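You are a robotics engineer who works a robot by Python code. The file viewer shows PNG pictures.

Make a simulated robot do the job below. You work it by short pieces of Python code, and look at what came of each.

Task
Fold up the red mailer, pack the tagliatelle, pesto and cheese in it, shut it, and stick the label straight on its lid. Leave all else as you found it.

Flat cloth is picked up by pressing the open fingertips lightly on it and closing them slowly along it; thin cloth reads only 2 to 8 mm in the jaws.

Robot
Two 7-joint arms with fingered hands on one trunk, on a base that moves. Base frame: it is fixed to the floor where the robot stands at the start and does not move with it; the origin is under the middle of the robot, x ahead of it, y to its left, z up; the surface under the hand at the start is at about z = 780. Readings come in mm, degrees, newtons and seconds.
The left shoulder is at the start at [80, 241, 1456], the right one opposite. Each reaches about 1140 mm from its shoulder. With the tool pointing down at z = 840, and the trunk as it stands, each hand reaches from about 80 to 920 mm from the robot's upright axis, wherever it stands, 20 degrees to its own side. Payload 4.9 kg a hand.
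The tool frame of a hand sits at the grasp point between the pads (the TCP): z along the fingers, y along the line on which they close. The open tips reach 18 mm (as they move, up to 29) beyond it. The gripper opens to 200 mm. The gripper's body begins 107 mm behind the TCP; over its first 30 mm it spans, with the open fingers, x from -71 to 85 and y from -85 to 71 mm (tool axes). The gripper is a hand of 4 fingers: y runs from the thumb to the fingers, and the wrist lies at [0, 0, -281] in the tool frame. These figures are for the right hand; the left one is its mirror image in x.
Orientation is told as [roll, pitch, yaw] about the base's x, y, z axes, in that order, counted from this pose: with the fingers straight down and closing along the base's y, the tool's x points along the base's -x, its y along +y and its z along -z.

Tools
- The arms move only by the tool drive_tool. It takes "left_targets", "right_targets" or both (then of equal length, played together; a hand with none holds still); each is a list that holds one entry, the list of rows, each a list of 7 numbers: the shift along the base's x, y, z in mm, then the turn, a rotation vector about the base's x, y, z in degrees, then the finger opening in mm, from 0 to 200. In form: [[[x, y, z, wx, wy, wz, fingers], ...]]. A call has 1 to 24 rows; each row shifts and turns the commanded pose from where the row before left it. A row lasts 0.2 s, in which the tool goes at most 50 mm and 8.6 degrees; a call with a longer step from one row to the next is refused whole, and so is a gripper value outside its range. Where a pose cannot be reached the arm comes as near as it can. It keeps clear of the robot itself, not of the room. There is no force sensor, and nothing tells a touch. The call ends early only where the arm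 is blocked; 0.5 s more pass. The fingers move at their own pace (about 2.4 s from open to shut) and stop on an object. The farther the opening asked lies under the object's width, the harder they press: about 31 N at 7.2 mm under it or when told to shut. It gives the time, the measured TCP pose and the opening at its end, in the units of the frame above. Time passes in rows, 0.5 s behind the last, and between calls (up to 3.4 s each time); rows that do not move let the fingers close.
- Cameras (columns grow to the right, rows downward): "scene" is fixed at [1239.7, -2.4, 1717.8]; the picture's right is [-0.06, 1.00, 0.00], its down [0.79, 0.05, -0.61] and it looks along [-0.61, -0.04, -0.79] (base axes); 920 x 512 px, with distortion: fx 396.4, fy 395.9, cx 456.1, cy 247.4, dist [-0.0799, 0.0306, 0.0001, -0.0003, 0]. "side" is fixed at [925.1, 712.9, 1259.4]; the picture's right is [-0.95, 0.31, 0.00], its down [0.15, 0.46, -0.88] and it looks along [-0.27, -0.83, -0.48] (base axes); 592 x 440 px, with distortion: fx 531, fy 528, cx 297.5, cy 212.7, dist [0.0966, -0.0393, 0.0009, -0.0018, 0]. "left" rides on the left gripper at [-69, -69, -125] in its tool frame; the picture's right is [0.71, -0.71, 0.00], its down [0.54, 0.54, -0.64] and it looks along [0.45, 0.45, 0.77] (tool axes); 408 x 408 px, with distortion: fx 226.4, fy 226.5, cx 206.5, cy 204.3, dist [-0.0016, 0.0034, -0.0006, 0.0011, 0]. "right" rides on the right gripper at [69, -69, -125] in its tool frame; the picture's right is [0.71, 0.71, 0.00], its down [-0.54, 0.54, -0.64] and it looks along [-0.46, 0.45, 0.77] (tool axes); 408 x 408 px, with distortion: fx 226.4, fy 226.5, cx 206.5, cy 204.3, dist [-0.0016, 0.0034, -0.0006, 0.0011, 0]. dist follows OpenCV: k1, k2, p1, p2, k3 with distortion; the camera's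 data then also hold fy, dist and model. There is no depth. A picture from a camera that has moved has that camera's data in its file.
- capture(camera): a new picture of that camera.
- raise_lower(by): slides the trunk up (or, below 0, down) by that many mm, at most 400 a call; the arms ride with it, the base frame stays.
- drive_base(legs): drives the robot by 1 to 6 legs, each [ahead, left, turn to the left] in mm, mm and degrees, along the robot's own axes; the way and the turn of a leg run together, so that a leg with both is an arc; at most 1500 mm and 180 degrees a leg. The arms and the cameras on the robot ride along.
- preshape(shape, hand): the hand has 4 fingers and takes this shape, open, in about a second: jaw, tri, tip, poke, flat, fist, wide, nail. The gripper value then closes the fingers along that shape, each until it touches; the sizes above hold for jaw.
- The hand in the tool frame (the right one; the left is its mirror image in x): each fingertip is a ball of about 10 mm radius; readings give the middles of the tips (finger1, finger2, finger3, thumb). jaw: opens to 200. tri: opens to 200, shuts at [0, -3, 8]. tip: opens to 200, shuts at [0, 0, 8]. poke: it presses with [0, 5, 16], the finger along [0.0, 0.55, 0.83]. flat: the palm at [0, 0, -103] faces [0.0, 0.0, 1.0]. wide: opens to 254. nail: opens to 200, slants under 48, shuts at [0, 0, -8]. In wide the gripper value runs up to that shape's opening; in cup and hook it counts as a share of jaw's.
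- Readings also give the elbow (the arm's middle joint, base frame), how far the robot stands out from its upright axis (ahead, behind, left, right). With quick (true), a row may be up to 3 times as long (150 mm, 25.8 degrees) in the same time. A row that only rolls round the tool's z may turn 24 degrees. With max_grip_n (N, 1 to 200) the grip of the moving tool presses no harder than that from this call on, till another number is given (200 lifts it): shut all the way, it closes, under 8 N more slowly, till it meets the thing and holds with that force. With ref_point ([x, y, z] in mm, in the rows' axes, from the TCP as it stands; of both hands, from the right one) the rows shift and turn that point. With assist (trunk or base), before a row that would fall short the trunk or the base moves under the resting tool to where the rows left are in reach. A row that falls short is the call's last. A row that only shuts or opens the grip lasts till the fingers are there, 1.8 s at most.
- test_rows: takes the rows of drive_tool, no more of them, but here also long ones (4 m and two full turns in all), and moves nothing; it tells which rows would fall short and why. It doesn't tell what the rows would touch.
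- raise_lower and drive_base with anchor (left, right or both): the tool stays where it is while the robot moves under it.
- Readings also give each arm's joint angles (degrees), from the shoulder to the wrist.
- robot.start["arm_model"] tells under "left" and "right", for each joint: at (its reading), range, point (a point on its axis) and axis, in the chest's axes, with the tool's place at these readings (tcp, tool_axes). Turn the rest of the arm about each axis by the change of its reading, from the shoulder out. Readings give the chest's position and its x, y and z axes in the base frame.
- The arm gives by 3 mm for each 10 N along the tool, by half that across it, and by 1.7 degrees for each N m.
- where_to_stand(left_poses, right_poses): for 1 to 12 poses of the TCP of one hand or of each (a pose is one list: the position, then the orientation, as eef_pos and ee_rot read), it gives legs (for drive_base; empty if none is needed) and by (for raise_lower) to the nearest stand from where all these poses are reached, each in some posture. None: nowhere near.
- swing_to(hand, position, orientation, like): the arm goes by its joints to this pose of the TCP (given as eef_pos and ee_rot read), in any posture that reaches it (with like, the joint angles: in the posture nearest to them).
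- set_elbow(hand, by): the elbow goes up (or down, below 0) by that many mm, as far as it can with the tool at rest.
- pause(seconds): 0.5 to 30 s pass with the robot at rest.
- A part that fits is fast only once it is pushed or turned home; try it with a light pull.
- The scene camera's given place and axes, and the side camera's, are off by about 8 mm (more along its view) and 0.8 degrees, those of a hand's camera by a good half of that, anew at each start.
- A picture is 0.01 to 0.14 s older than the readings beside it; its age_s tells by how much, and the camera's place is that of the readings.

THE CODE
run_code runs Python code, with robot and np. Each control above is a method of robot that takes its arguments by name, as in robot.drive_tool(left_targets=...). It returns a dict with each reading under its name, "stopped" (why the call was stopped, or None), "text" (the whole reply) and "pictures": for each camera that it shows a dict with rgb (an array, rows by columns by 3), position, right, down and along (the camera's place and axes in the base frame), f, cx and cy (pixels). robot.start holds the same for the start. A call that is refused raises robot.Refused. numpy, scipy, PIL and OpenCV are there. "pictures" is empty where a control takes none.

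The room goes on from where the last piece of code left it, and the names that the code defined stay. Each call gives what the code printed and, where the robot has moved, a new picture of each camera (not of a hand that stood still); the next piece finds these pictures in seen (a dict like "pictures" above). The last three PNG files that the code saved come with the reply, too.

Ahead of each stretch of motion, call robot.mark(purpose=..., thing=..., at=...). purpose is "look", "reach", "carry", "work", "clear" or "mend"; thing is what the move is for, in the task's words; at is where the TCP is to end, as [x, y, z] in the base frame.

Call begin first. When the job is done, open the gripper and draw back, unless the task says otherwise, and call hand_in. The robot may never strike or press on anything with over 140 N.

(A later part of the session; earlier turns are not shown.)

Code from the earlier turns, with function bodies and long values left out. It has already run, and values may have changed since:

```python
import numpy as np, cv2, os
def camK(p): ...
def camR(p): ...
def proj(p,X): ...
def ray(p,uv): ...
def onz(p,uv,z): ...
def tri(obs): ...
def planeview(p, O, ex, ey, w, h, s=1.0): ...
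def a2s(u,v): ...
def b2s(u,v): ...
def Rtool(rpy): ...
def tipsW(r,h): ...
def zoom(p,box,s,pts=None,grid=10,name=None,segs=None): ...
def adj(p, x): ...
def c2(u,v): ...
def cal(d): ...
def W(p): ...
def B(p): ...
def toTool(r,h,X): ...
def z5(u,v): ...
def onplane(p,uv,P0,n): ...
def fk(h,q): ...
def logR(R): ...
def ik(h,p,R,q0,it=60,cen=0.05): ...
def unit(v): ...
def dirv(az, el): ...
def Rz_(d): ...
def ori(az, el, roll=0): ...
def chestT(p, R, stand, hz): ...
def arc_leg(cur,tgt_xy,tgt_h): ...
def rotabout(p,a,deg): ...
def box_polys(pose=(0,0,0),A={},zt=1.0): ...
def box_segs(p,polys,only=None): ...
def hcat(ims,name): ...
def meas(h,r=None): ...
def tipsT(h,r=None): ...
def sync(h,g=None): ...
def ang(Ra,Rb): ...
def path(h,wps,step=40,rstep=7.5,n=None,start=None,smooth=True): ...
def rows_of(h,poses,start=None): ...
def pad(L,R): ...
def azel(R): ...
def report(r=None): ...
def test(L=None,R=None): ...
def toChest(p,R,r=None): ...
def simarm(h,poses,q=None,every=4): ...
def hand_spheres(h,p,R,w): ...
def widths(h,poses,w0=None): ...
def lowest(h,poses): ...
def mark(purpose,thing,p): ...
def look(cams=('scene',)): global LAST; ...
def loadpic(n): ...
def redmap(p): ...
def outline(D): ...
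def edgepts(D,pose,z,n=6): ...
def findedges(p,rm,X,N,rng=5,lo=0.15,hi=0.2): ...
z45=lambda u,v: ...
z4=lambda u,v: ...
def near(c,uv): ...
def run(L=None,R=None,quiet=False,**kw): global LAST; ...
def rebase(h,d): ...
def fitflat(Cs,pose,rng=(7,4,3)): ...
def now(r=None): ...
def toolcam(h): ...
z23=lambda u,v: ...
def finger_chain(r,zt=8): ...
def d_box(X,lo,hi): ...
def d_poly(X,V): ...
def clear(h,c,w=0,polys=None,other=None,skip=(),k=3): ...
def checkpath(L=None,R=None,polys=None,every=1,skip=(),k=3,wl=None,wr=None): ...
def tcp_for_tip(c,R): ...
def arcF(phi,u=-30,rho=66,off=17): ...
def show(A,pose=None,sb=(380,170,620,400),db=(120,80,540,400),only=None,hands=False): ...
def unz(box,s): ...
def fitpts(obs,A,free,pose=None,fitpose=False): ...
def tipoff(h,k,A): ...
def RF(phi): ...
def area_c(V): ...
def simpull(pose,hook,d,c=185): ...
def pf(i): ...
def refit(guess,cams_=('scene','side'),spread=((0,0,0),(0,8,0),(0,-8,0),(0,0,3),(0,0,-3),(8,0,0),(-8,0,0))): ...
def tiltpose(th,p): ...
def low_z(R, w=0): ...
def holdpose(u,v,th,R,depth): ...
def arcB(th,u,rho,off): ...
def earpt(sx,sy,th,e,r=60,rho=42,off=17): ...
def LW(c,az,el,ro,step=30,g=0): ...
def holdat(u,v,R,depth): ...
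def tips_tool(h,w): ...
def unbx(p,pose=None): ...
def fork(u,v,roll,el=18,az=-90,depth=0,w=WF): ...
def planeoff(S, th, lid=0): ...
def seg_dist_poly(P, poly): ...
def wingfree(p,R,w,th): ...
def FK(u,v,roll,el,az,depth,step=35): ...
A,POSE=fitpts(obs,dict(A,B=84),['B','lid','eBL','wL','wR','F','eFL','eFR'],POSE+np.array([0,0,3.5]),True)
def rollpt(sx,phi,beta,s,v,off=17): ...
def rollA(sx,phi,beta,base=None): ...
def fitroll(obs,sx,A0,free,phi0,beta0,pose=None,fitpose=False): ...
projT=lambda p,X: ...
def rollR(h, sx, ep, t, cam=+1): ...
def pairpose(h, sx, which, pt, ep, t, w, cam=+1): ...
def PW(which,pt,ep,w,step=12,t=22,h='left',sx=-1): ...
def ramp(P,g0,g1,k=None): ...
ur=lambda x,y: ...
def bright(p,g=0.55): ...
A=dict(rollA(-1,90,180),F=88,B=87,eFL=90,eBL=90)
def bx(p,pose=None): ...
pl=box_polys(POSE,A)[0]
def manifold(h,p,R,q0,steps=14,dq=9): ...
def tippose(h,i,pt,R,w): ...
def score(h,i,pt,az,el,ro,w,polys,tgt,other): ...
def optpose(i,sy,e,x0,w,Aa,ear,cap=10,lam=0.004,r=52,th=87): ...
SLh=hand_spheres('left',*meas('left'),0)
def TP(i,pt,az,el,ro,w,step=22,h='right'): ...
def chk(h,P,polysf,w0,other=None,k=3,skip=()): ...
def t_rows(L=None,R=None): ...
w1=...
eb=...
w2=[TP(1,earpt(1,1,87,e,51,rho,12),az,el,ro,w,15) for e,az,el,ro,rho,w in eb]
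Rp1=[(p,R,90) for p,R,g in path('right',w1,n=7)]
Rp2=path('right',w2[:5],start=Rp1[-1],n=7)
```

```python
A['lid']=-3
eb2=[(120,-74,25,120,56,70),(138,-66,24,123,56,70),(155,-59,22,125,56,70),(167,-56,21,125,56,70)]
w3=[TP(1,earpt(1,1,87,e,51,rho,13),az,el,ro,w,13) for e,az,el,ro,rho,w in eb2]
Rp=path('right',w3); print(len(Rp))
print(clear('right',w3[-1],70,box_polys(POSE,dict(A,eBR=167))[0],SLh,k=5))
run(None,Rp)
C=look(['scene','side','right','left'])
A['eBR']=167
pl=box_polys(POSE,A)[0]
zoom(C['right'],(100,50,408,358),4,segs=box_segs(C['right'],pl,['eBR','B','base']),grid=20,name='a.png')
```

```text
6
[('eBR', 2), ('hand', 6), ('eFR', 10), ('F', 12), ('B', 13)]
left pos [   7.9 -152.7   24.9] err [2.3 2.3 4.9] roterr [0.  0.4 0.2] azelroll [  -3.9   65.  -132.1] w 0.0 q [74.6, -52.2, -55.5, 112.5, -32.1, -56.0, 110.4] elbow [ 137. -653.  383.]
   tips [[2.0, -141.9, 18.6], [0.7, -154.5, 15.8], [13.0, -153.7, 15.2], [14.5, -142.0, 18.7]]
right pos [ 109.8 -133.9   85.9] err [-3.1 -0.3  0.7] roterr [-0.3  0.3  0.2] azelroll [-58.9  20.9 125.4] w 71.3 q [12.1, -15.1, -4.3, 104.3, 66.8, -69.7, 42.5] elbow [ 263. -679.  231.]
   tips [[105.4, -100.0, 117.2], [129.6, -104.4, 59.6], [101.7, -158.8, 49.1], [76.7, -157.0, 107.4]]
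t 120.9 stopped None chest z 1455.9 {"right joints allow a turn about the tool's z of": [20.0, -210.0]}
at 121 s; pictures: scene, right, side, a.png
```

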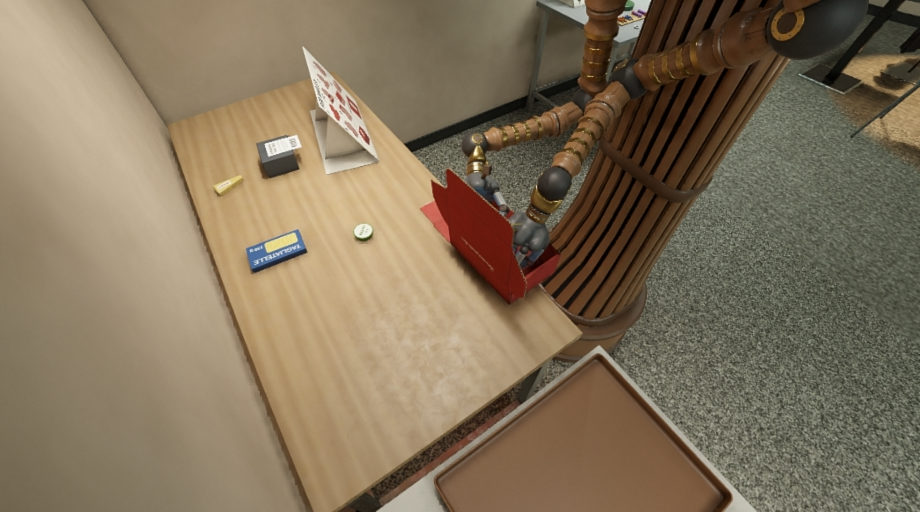

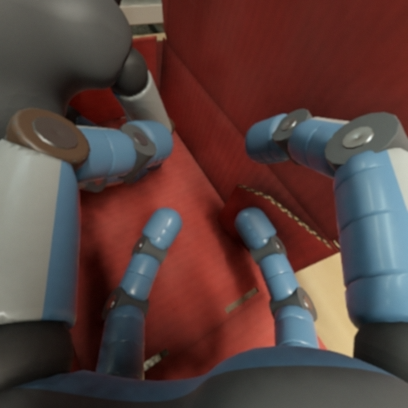

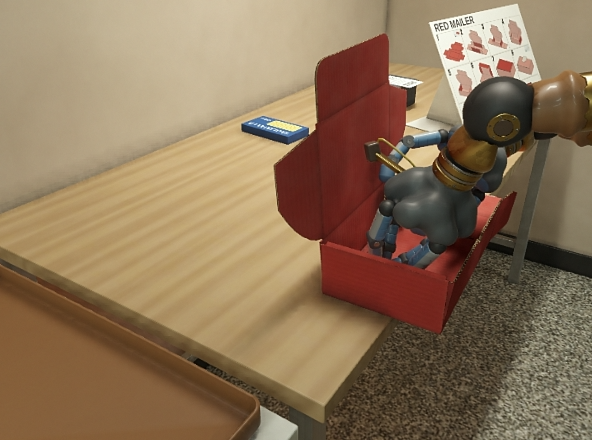

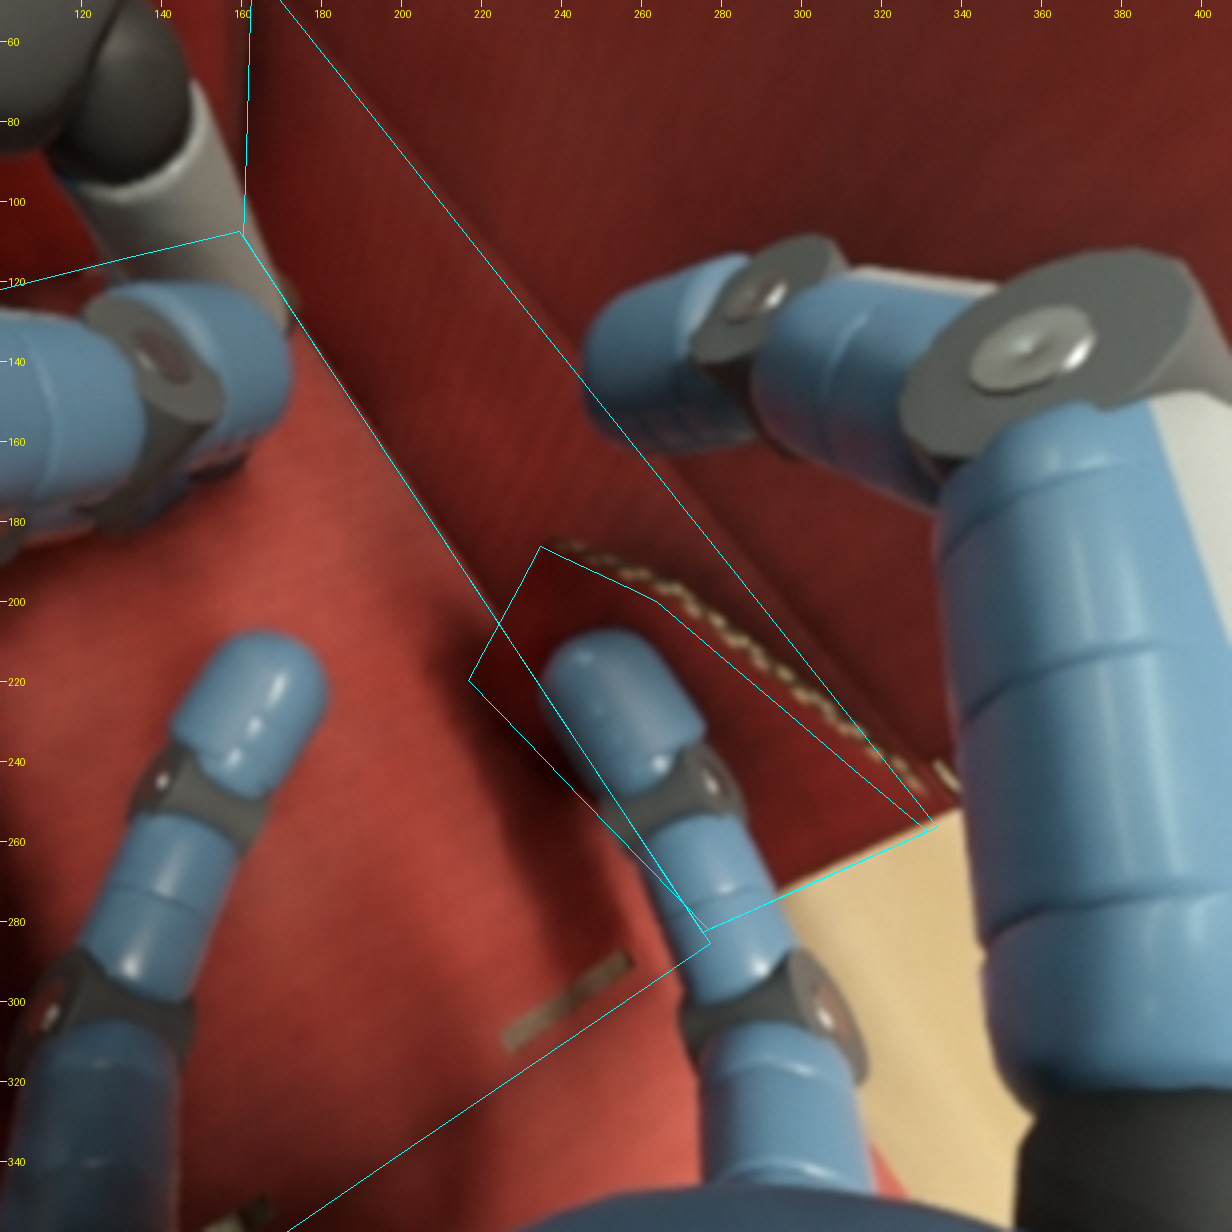

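```python
A['F']=85.5; A['eBR']=85
pl=box_polys(POSE,A)[0]
wa=[TP(1,earpt(1,1,87,135,51,57,13),-66,24,122,70,22),TP(1,earpt(1,1,87,98,52,62,15),-74,26,118,80,22),TP(1,earpt(1,1,87,74,60,80,20),-74,28,114,100,26),
    TP(2,bx([190,-70,101]),-72,29,112,124,30),TP(2,bx([186,-112,94]),-70,29,112,124,26),TP(2,earpt(1,-1,85.5,-8,53,60,19),-69,29,112,124,20)]
Rpa=path('right',wa)
def pf(j,c):
    t=unbx(c[0]+c[1]@tips_tool('right',c[2])[1]); e=np.degrees(np.arctan2(86-t[1],t[0]-129))+np.degrees(np.arcsin(13/max(14,np.hypot(86-t[1],t[0]-129))))
    return box_polys(POSE,dict(A,eBR=max(85,e) if j<6 else 85))[0]
chk('right',Rpa,pf,71,SLh)
ef=[(20,-69,29,112,56),(45,-69,29,112,56),(70,-70,29,111,56),(92,-72,29,109,57),(115,-76,28,106,59),(135,-84,27,101,58),(153,-94,25,96,57),(166,-99,24,94,55)]
wf=[TP(2,earpt(1,-1,85.5,e,52,rho,13),az,el,ro,124,16) for e,az,el,ro,rho in ef]
for (e,*_),c in zip(ef,wf): print(e,clear('right',c,c[2],box_polys(POSE,dict(A,eFR=e))[0],SLh,k=5))
Rpf=path('right',wf,start=Rpa[-1]); print(len(Rpf)); t_rows(R=Rpa+Rpf)
```

```text
0 [127, -149, 85] 70 [('eBR', 4), ('eFR', 14), ('hand', 18)]
1 [143, -160, 85] 80 [('eBR', 3), ('eFR', 18), ('F', 19)]
2 [162, -168, 88] 80 [('eBR', 3), ('eFR', 19), ('base', 28)]
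3 [182, -174, 93] 94 [('eBR', 1), ('eFR', 20), ('R', 29)]
4 [201, -179, 109] 108 [('eFR', 20), ('eBR', 22), ('R', 40)]
5 [217, -186, 137] 122 [('eFR', 22), ('wR', 43), ('eBR', 48)]
6 [229, -196, 161] 124 [('eFR', 28), ('wR', 52), ('F', 56)]
7 [230, -217, 162] 124 [('eFR', 15), ('F', 50), ('wR', 72)]
8 [229, -241, 157] 124 [('eFR', 9), ('F', 50), ('eBR', 79)]
9 [227, -245, 144] 124 [('eFR', 5), ('F', 48), ('eBR', 71)]
10 [223, -247, 121] 124 [('eFR', 7), ('F', 45), ('R', 54)]
20 [('eFR', 2), ('F', 42), ('R', 45), ('bR', 48), ('iR', 50)]
45 [('eFR', 2), ('F', 42), ('eBR', 46), ('R', 46), ('bR', 51)]
70 [('eFR', 2), ('eBR', 31), ('wR', 33), ('F', 42), ('R', 48)]
92 [('eFR', 2), ('eBR', 14), ('wR', 19), ('B', 31), ('lid', 34)]
115 [('eFR', 2), ('eBR', 18), ('wR', 20), ('lid', 26), ('B', 32)]
135 [('eFR', 2), ('hand', 26), ('F', 28), ('wR', 29), ('lid', 31)]
153 [('eFR', 2), ('hand', 8), ('F', 23), ('lid', 42), ('wR', 43)]
166 [('eFR', 2), ('hand', 4), ('F', 14), ('base', 44), ('R', 49)]
13
24 rows: every row is in reach
at 121 s; pictures: scene, side
```

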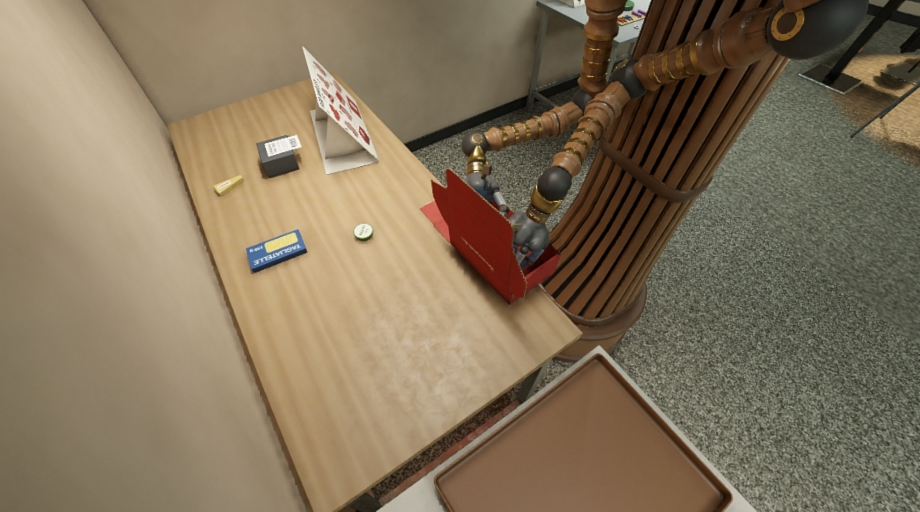

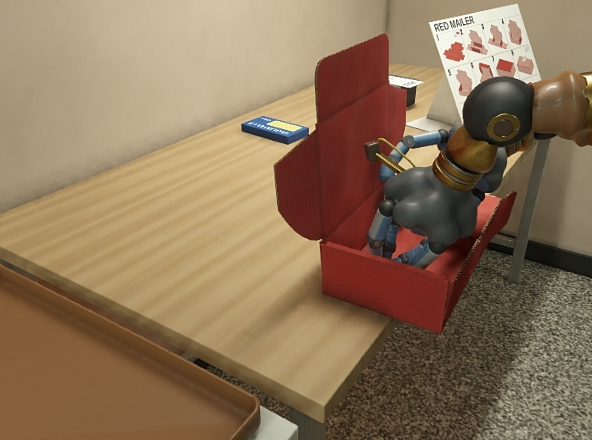

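```python
WE=114
wa=[TP(1,earpt(1,1,87,135,51,57,13),-66,24,122,70,22),TP(1,earpt(1,1,87,98,52,62,15),-74,26,118,80,22),TP(1,earpt(1,1,87,74,60,80,20),-74,28,114,100,26),
    TP(2,bx([190,-72,102]),-72,29,112,WE,30),TP(2,bx([186,-118,96]),-70,29,112,WE,26),TP(2,earpt(1,-1,85.5,-8,53,60,23),-69,29,112,WE,22)]
Rpa=path('right',wa)
wf=[TP(2,earpt(1,-1,85.5,e,52,rho,13),az,el,ro,WE,16) for e,az,el,ro,rho in ef]
for (e,*_),c in zip(ef,wf): print(e,clear('right',c,c[2],box_polys(POSE,dict(A,eFR=e))[0],SLh,k=5))
Rpf=path('right',wf[:2],start=Rpa[-1],n=4)
mark('reach','red mailer: front right ear',wa[-1][0])
run(None,Rpa+Rpf)
C=look(['scene','side','right','left'])
A['eFR']=48
pl=box_polys(POSE,A)[0]
zoom(C['right'],(0,0,408,408),3,segs=box_segs(C['right'],pl,['eBR','eFR','F','B','base']),grid=20,name='a.png')
```

```text
20 [('eFR', 2), ('F', 40), ('R', 45), ('bR', 47), ('iR', 49)]
45 [('eFR', 2), ('F', 41), ('eBR', 45), ('R', 46), ('bR', 49)]
70 [('eFR', 2), ('eBR', 28), ('wR', 39), ('F', 42), ('R', 47)]
92 [('eFR', 2), ('eBR', 11), ('wR', 25), ('B', 36), ('lid', 39)]
115 [('eFR', 2), ('eBR', 15), ('wR', 25), ('lid', 31), ('F', 33)]
135 [('eFR', 2), ('hand', 23), ('F', 28), ('eBR', 31), ('wR', 31)]
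153 [('eFR', 2), ('hand', 10), ('F', 23), ('lid', 43), ('wR', 44)]
166 [('eFR', 2), ('hand', 7), ('F', 14), ('base', 42), ('R', 47)]
left pos [   6.2 -153.    25. ] err [0.6 2.  5. ] roterr [0.1 0.4 0.2] azelroll [  -4.1   64.9 -132. ] w 0.0 q [74.6, -52.1, -55.5, 112.4, -32.0, -55.9, 110.4] elbow [ 136. -656.  385.]
   tips [[0.2, -142.2, 18.8], [-1.1, -154.7, 15.9], [11.3, -153.9, 15.3], [12.8, -142.2, 18.8]]
right pos [ 217.5 -195.9  116.1] err [-0.5 -0.5 -1.1] roterr [-0.2  0.   0.2] azelroll [-71.8  29.  112.3] w 114.5 q [16.6, -11.2, 6.6, 110.2, 63.1, -100.0, 27.0] elbow [ 277. -650.  227.]
   tips [[190.1, -160.4, 165.1], [241.3, -139.2, 89.8], [232.5, -227.7, 56.7], [179.5, -248.8, 134.5]]
t 124.3 stopped None chest z 1456.7 {"right joints allow a turn about the tool's z of": [140.0, -200.0]}
at 124 s; pictures: scene, right, side, a.png
```

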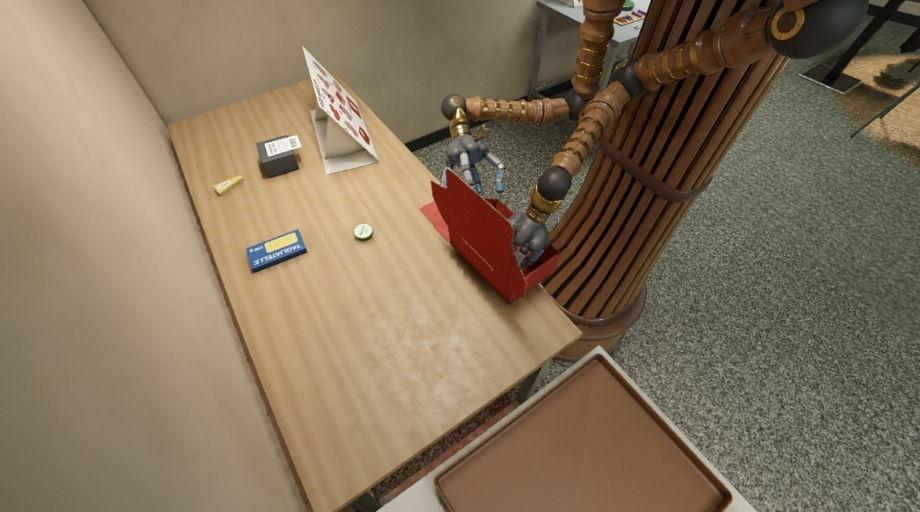

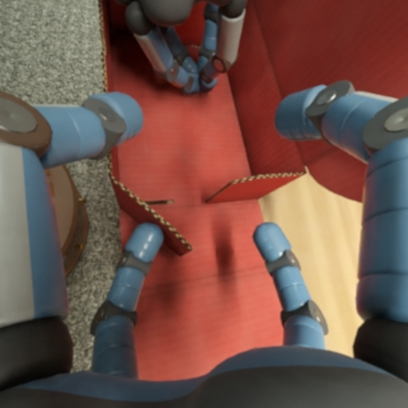

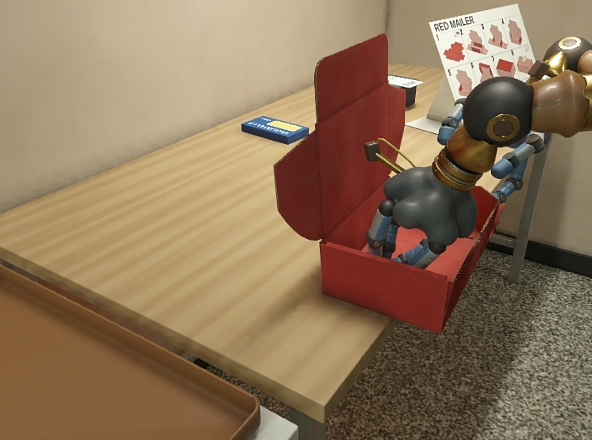

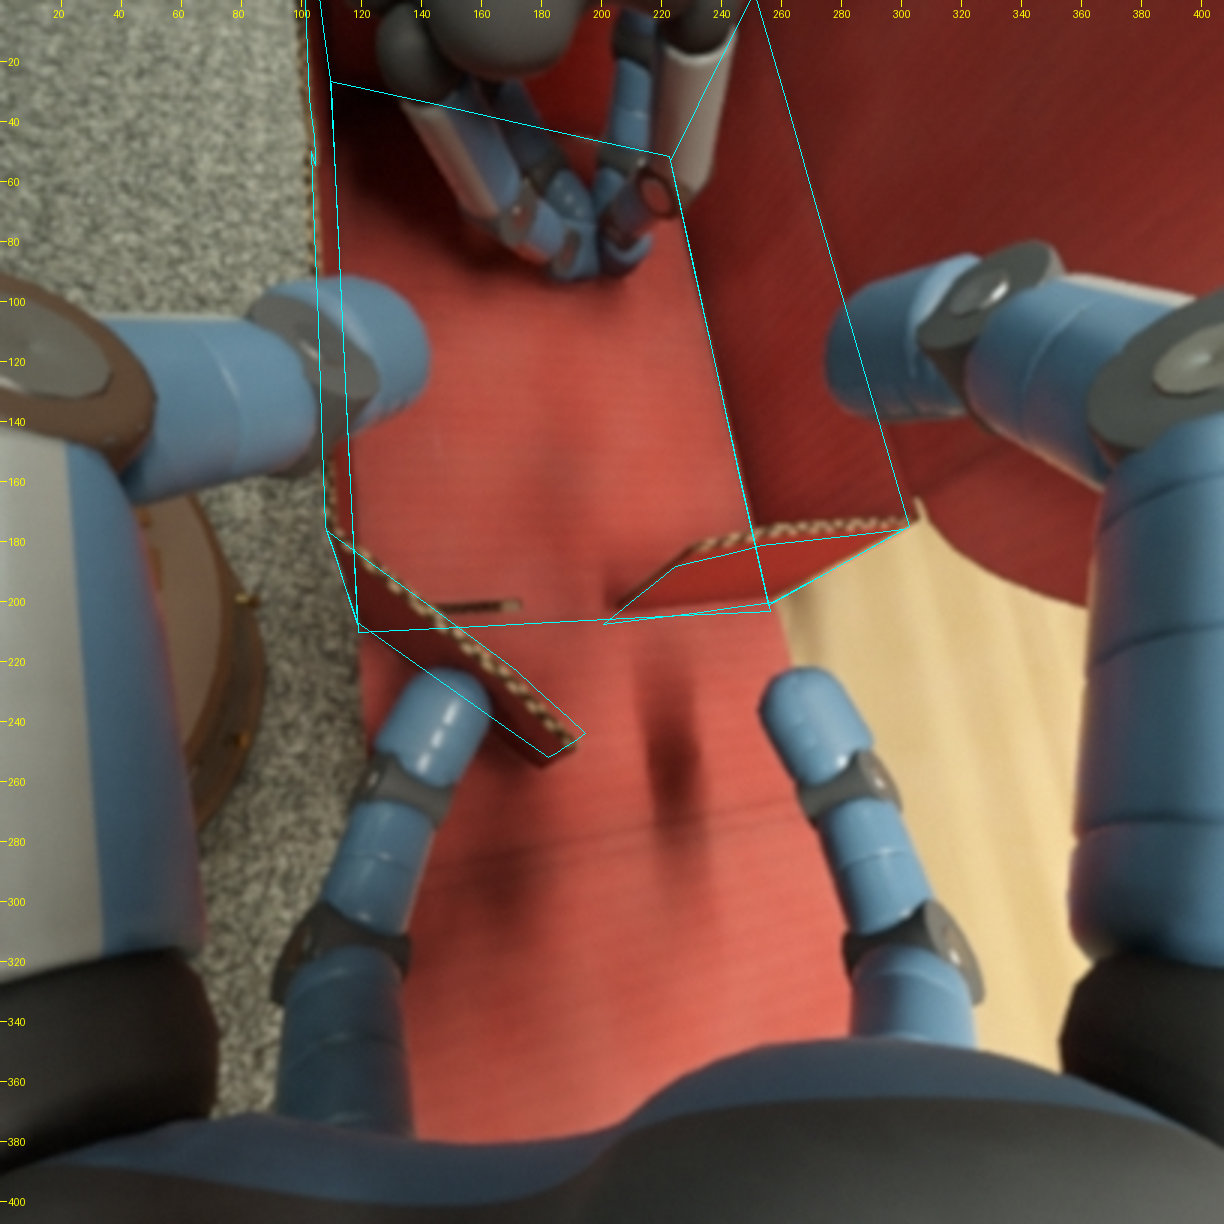

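```python
A['eBR']=89.5
ef=[(70,-70,29,111,56),(92,-72,29,109,58),(115,-76,28,106,59),(135,-84,27,101,58),(153,-94,25,96,57),(167,-99,24,94,55)]
wf=[TP(2,earpt(1,-1,85.5,e,52,rho,12.5),az,el,ro,WE,16) for e,az,el,ro,rho in ef]
Rp=path('right',wf); print(len(Rp))
mark('work','red mailer: front right ear',wf[-1][0])
run(None,Rp)
C=look(['scene','side','right','left'])
A['eFR']=167
pl=box_polys(POSE,A)[0]
zoom(C['right'],(0,0,408,408),3,segs=box_segs(C['right'],pl,['eBR','eFR','F','B','base']),grid=20,name='a.png')
```

```text
9
left pos [   6.2 -152.9   25. ] err [0.6 2.1 5. ] roterr [0.2 0.3 0.1] azelroll [  -3.8   64.8 -132.3] w 0.0 q [74.6, -52.1, -55.5, 112.4, -32.0, -55.9, 110.4] elbow [ 140. -656.  384.]
   tips [[0.3, -142.1, 18.8], [-1.0, -154.6, 15.9], [11.4, -153.8, 15.3], [12.9, -142.1, 18.8]]
right pos [ 118.1 -232.6  121.6] err [ 0.2  1.1 -0.4] roterr [0.1 0.2 0.3] azelroll [-101.8   23.8   93.8] w 114.0 q [8.5, -3.5, 0.6, 100.4, 66.9, -113.5, 1.0] elbow [ 289. -591.  226.]
   tips [[83.5, -235.0, 178.2], [98.7, -168.7, 113.8], [138.6, -232.9, 58.9], [122.7, -300.1, 122.5]]
t 126.7 stopped None chest z 1456.7 {"right joints allow a turn about the tool's z of": [170.0, -170.0]}
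at 127 s; pictures: scene, right, side, a.png
```

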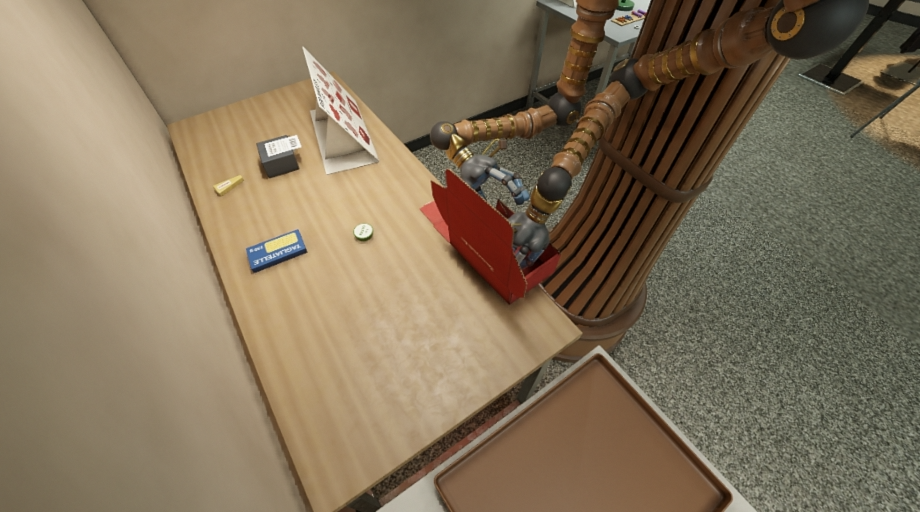

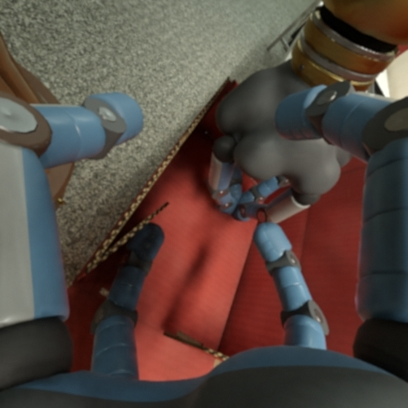

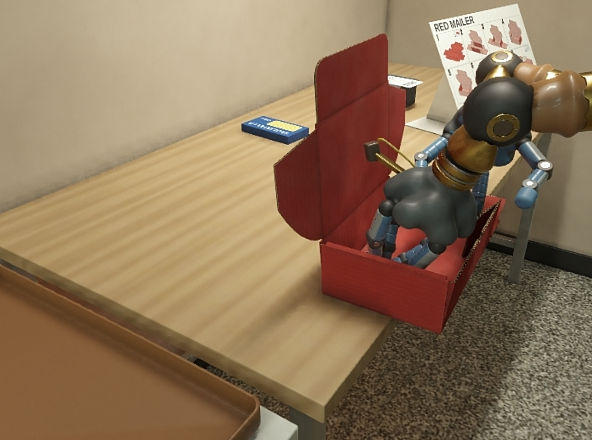

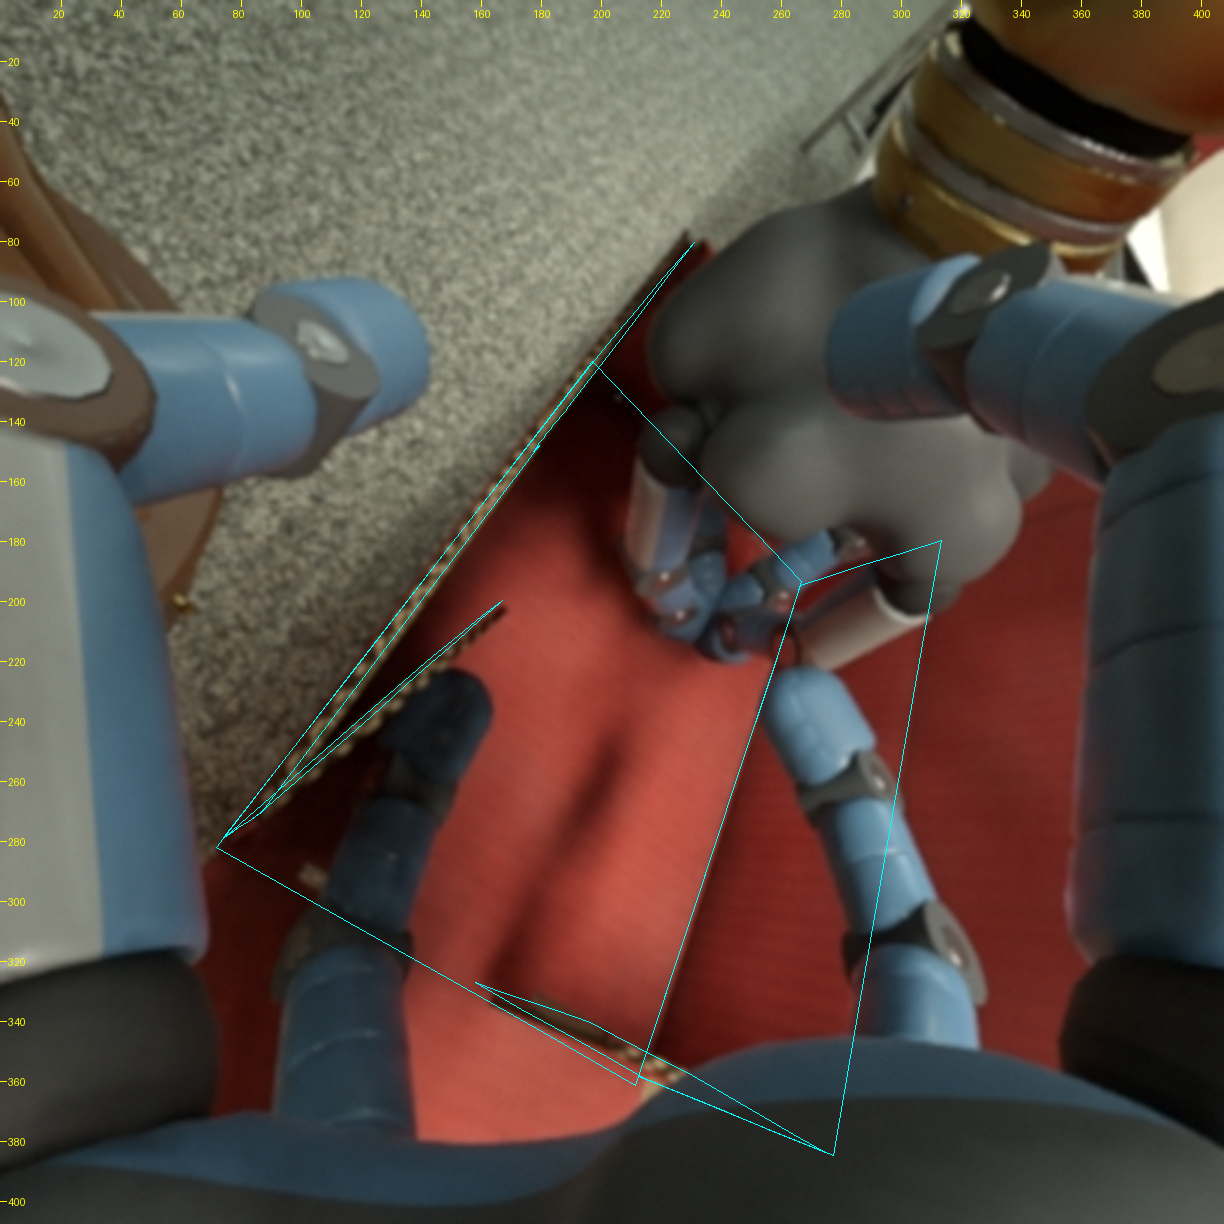

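```python
A['eFR']=88; pl=box_polys(POSE,A)[0]
def RW(phi,beta,s,v,off,az,el,ro,step=20): return LW(rollpt(1,phi,beta,s,v,off),-az-0*POSE[2],el,180-ro,step)
wt=[TP(2,earpt(1,-1,85.5,135,52,58,13),-86,26,99,WE,24),TP(2,earpt(1,-1,85.5,96,52,62,15),-76,27,100,WE,24),
    (bx([195,-40,112]),ori(-66,24,92),0,30),(bx([236,-92,84]),ori(-46,16,75),0,30),(bx([256,-128,26]),ori(-24,6,56),0,28),RW(0,0,38,-112,38,12,-1,135,24),RW(0,0,38,-88,38,10,-3,135,16)]
Rpt=path('right',wt,n=22)
chk('right',Rpt,lambda j,c: box_polys(POSE,dict(A,eFR=[150,130,112,98][j] if j<4 else 88))[0],114,SLh); t_rows(R=Rpt)
spec1=[(0,0,38,-60,33,9,-6),(3,1,38,-60,25,9,-6),(13,5,38,-59,24,10,-6),(26,13,40,-54,22,14,-5)]
w1=[RW(*s,135+0.4*(s[0]+s[1])) for s in spec1]
spec2=[(43,9,46,-44,19,23,-2,150),(53,15,56,-22,17,42,4,143),(64,25,62,4,17,58,13,137),(72,42,62,14,17,62,26,135)]
w2=[RW(*s,22) for s in spec2]
for s,c in zip(spec1+spec2,w1+w2): print(s[:2],c[0].round(),clear('right',c,0,box_polys(POSE,rollA(1,s[0],s[1]))[0],SLh,k=5))
Rp1=path('right',w1+w2,start=Rpt[-1]); t_rows(R=Rpt+Rp1)
```

```text
0 [122, -219, 123] 114 [('eFR', -3), ('hand', 8), ('F', 22)]
1 [129, -207, 124] 114 [('eFR', -11), ('hand', 18), ('F', 27)]
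2 [140, -198, 126] 114 [('eFR', -11), ('hand', 27), ('F', 31)]
3 [157, -190, 128] 114 [('eFR', -11), ('eBR', 26), ('wR', 27)]
4 [178, -187, 129] 108 [('eFR', -2), ('eBR', 24), ('wR', 30)]
5 [201, -190, 126] 102 [('eFR', 20), ('eBR', 36), ('F', 36)]
6 [227, -195, 120] 96 [('F', 29), ('eFR', 29), ('R', 47)]
7 [248, -201, 113] 90 [('F', 32), ('eFR', 32), ('iR', 42)]
8 [262, -210, 107] 84 [('iR', 37), ('F', 37), ('eFR', 38)]
9 [275, -225, 100] 78 [('iR', 32), ('bR', 39), ('R', 41)]
10 [286, -240, 93] 72 [('iR', 27), ('bR', 38), ('R', 41)]
11 [294, -253, 84] 66 [('iR', 25), ('bR', 36), ('R', 40)]
12 [300, -263, 75] 60 [('iR', 25), ('bR', 36), ('R', 41)]
13 [306, -273, 63] 54 [('iR', 24), ('bR', 38), ('R', 42)]
14 [310, -281, 51] 48 [('iR', 23), ('bR', 41), ('R', 44)]
15 [314, -287, 37] 42 [('iR', 24), ('R', 40), ('bR', 40)]
16 [316, -288, 22] 36 [('iR', 24), ('bR', 35), ('R', 36)]
17 [319, -287, -1] 30 [('iR', 22), ('bR', 34), ('R', 36)]
18 [321, -284, -25] 24 [('iR', 22), ('bR', 31), ('R', 34)]
19 [321, -281, -37] 18 [('iR', 27), ('bR', 36), ('R', 39)]
20 [321, -272, -37] 12 [('iR', 23), ('bR', 33), ('R', 37)]
21 [320, -257, -37] 6 [('iR', 17), ('bR', 26), ('R', 29)]
22 rows: every row is in reach
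(0, 0) [ 319. -229.  -33.] [('iR', 4), ('table', 8), ('bR', 15), ('R', 20), ('base', 97)]
(3, 1) [ 320. -229.  -17.] [('iR', -3), ('table', 7), ('bR', 11), ('R', 18), ('base', 98)]
(13, 5) [ 322. -228.   10.] [('iR', -6), ('table', 6), ('bR', 13), ('R', 20), ('F', 99)]
(26, 13) [ 317. -223.   49.] [('iR', -9), ('bR', 20), ('R', 27), ('table', 30), ('F', 93)]
(43, 9) [ 301. -213.   87.] [('iR', -12), ('bR', 26), ('R', 31), ('table', 59), ('eFR', 87)]
(53, 15) [ 284. -190.  120.] [('iR', -5), ('bR', 34), ('R', 41), ('eFR', 81), ('table', 84)]
(64, 25) [ 250. -164.  147.] [('iR', 1), ('bR', 43), ('R', 50), ('wR', 69), ('eFR', 71)]
(72, 42) [ 208. -155.  155.] [('iR', 2), ('bR', 44), ('R', 51), ('wR', 58), ('eFR', 58)]
37 rows: every row is in reach
at 127 s; pictures: scene, side
```

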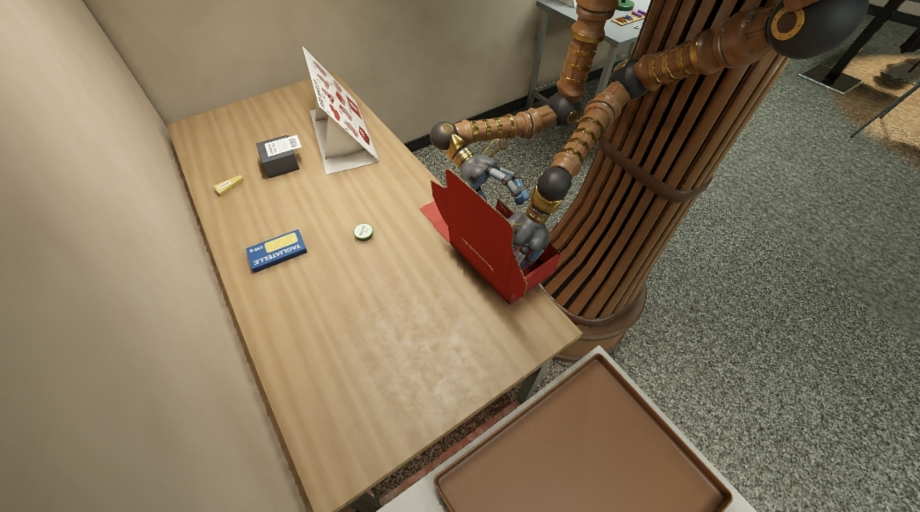

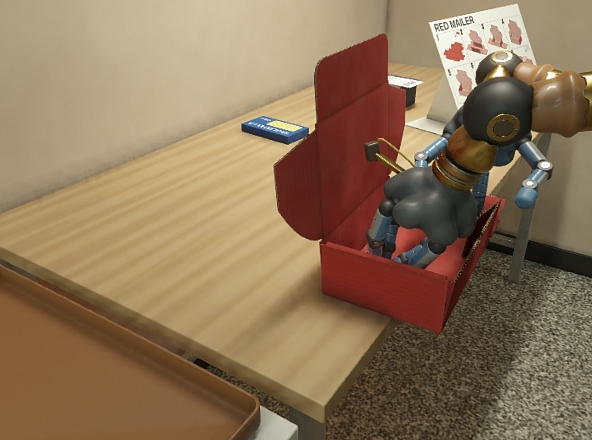

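```python
Rpt=[(p,R,WE if j<3 else 0) for j,(p,R,g) in enumerate(Rpt)]
mark('reach','red mailer: right side wall',w1[0][0])
run(None,Rpt)
C=look(['scene','side','right','left'])
pl=box_polys(POSE,A)[0]
edge=projT(C['right'],np.array([[u,-201,0.] for u in range(150,460,20)]))
zoom(C['right'],(0,0,408,408),3,segs=box_segs(C['right'],pl,['eBR','eFR','F','R','iR']),pts=edge,grid=20,name='c.png')
show(A,POSE,sb=(390,120,590,300),db=(380,100,592,300))
```

```text
left pos [   6.2 -153.    24.9] err [0.6 2.  4.9] roterr [0.4 0.4 0.2] azelroll [  -4.    64.5 -132.1] w 0.0 q [74.6, -52.1, -55.5, 112.4, -32.0, -55.8, 110.4] elbow [ 140. -656.  384.]
   tips [[0.3, -142.1, 18.7], [-1.1, -154.7, 15.8], [12.0, -153.3, 14.9], [12.8, -142.2, 18.7]]
right pos [ 320.6 -256.5  -36.4] err [0.6 0.2 1.1] roterr [0.  0.1 0.2] azelroll [-10.2  -3.   45.1] w 0.1 q [10.4, -28.6, 8.8, 74.4, 143.3, -55.9, -105.7] elbow [ 256. -781.  262.]
   tips [[309.9, -247.8, -27.2], [326.4, -244.8, -29.8], [328.9, -244.2, -45.5], [311.2, -248.2, -43.1]]
t 134.7 stopped None chest z 1455.9 {"right joints allow a turn about the tool's z of": [290.0, 0.0]}
at 135 s; pictures: scene, right, side, c.png, a.png, b.png
```

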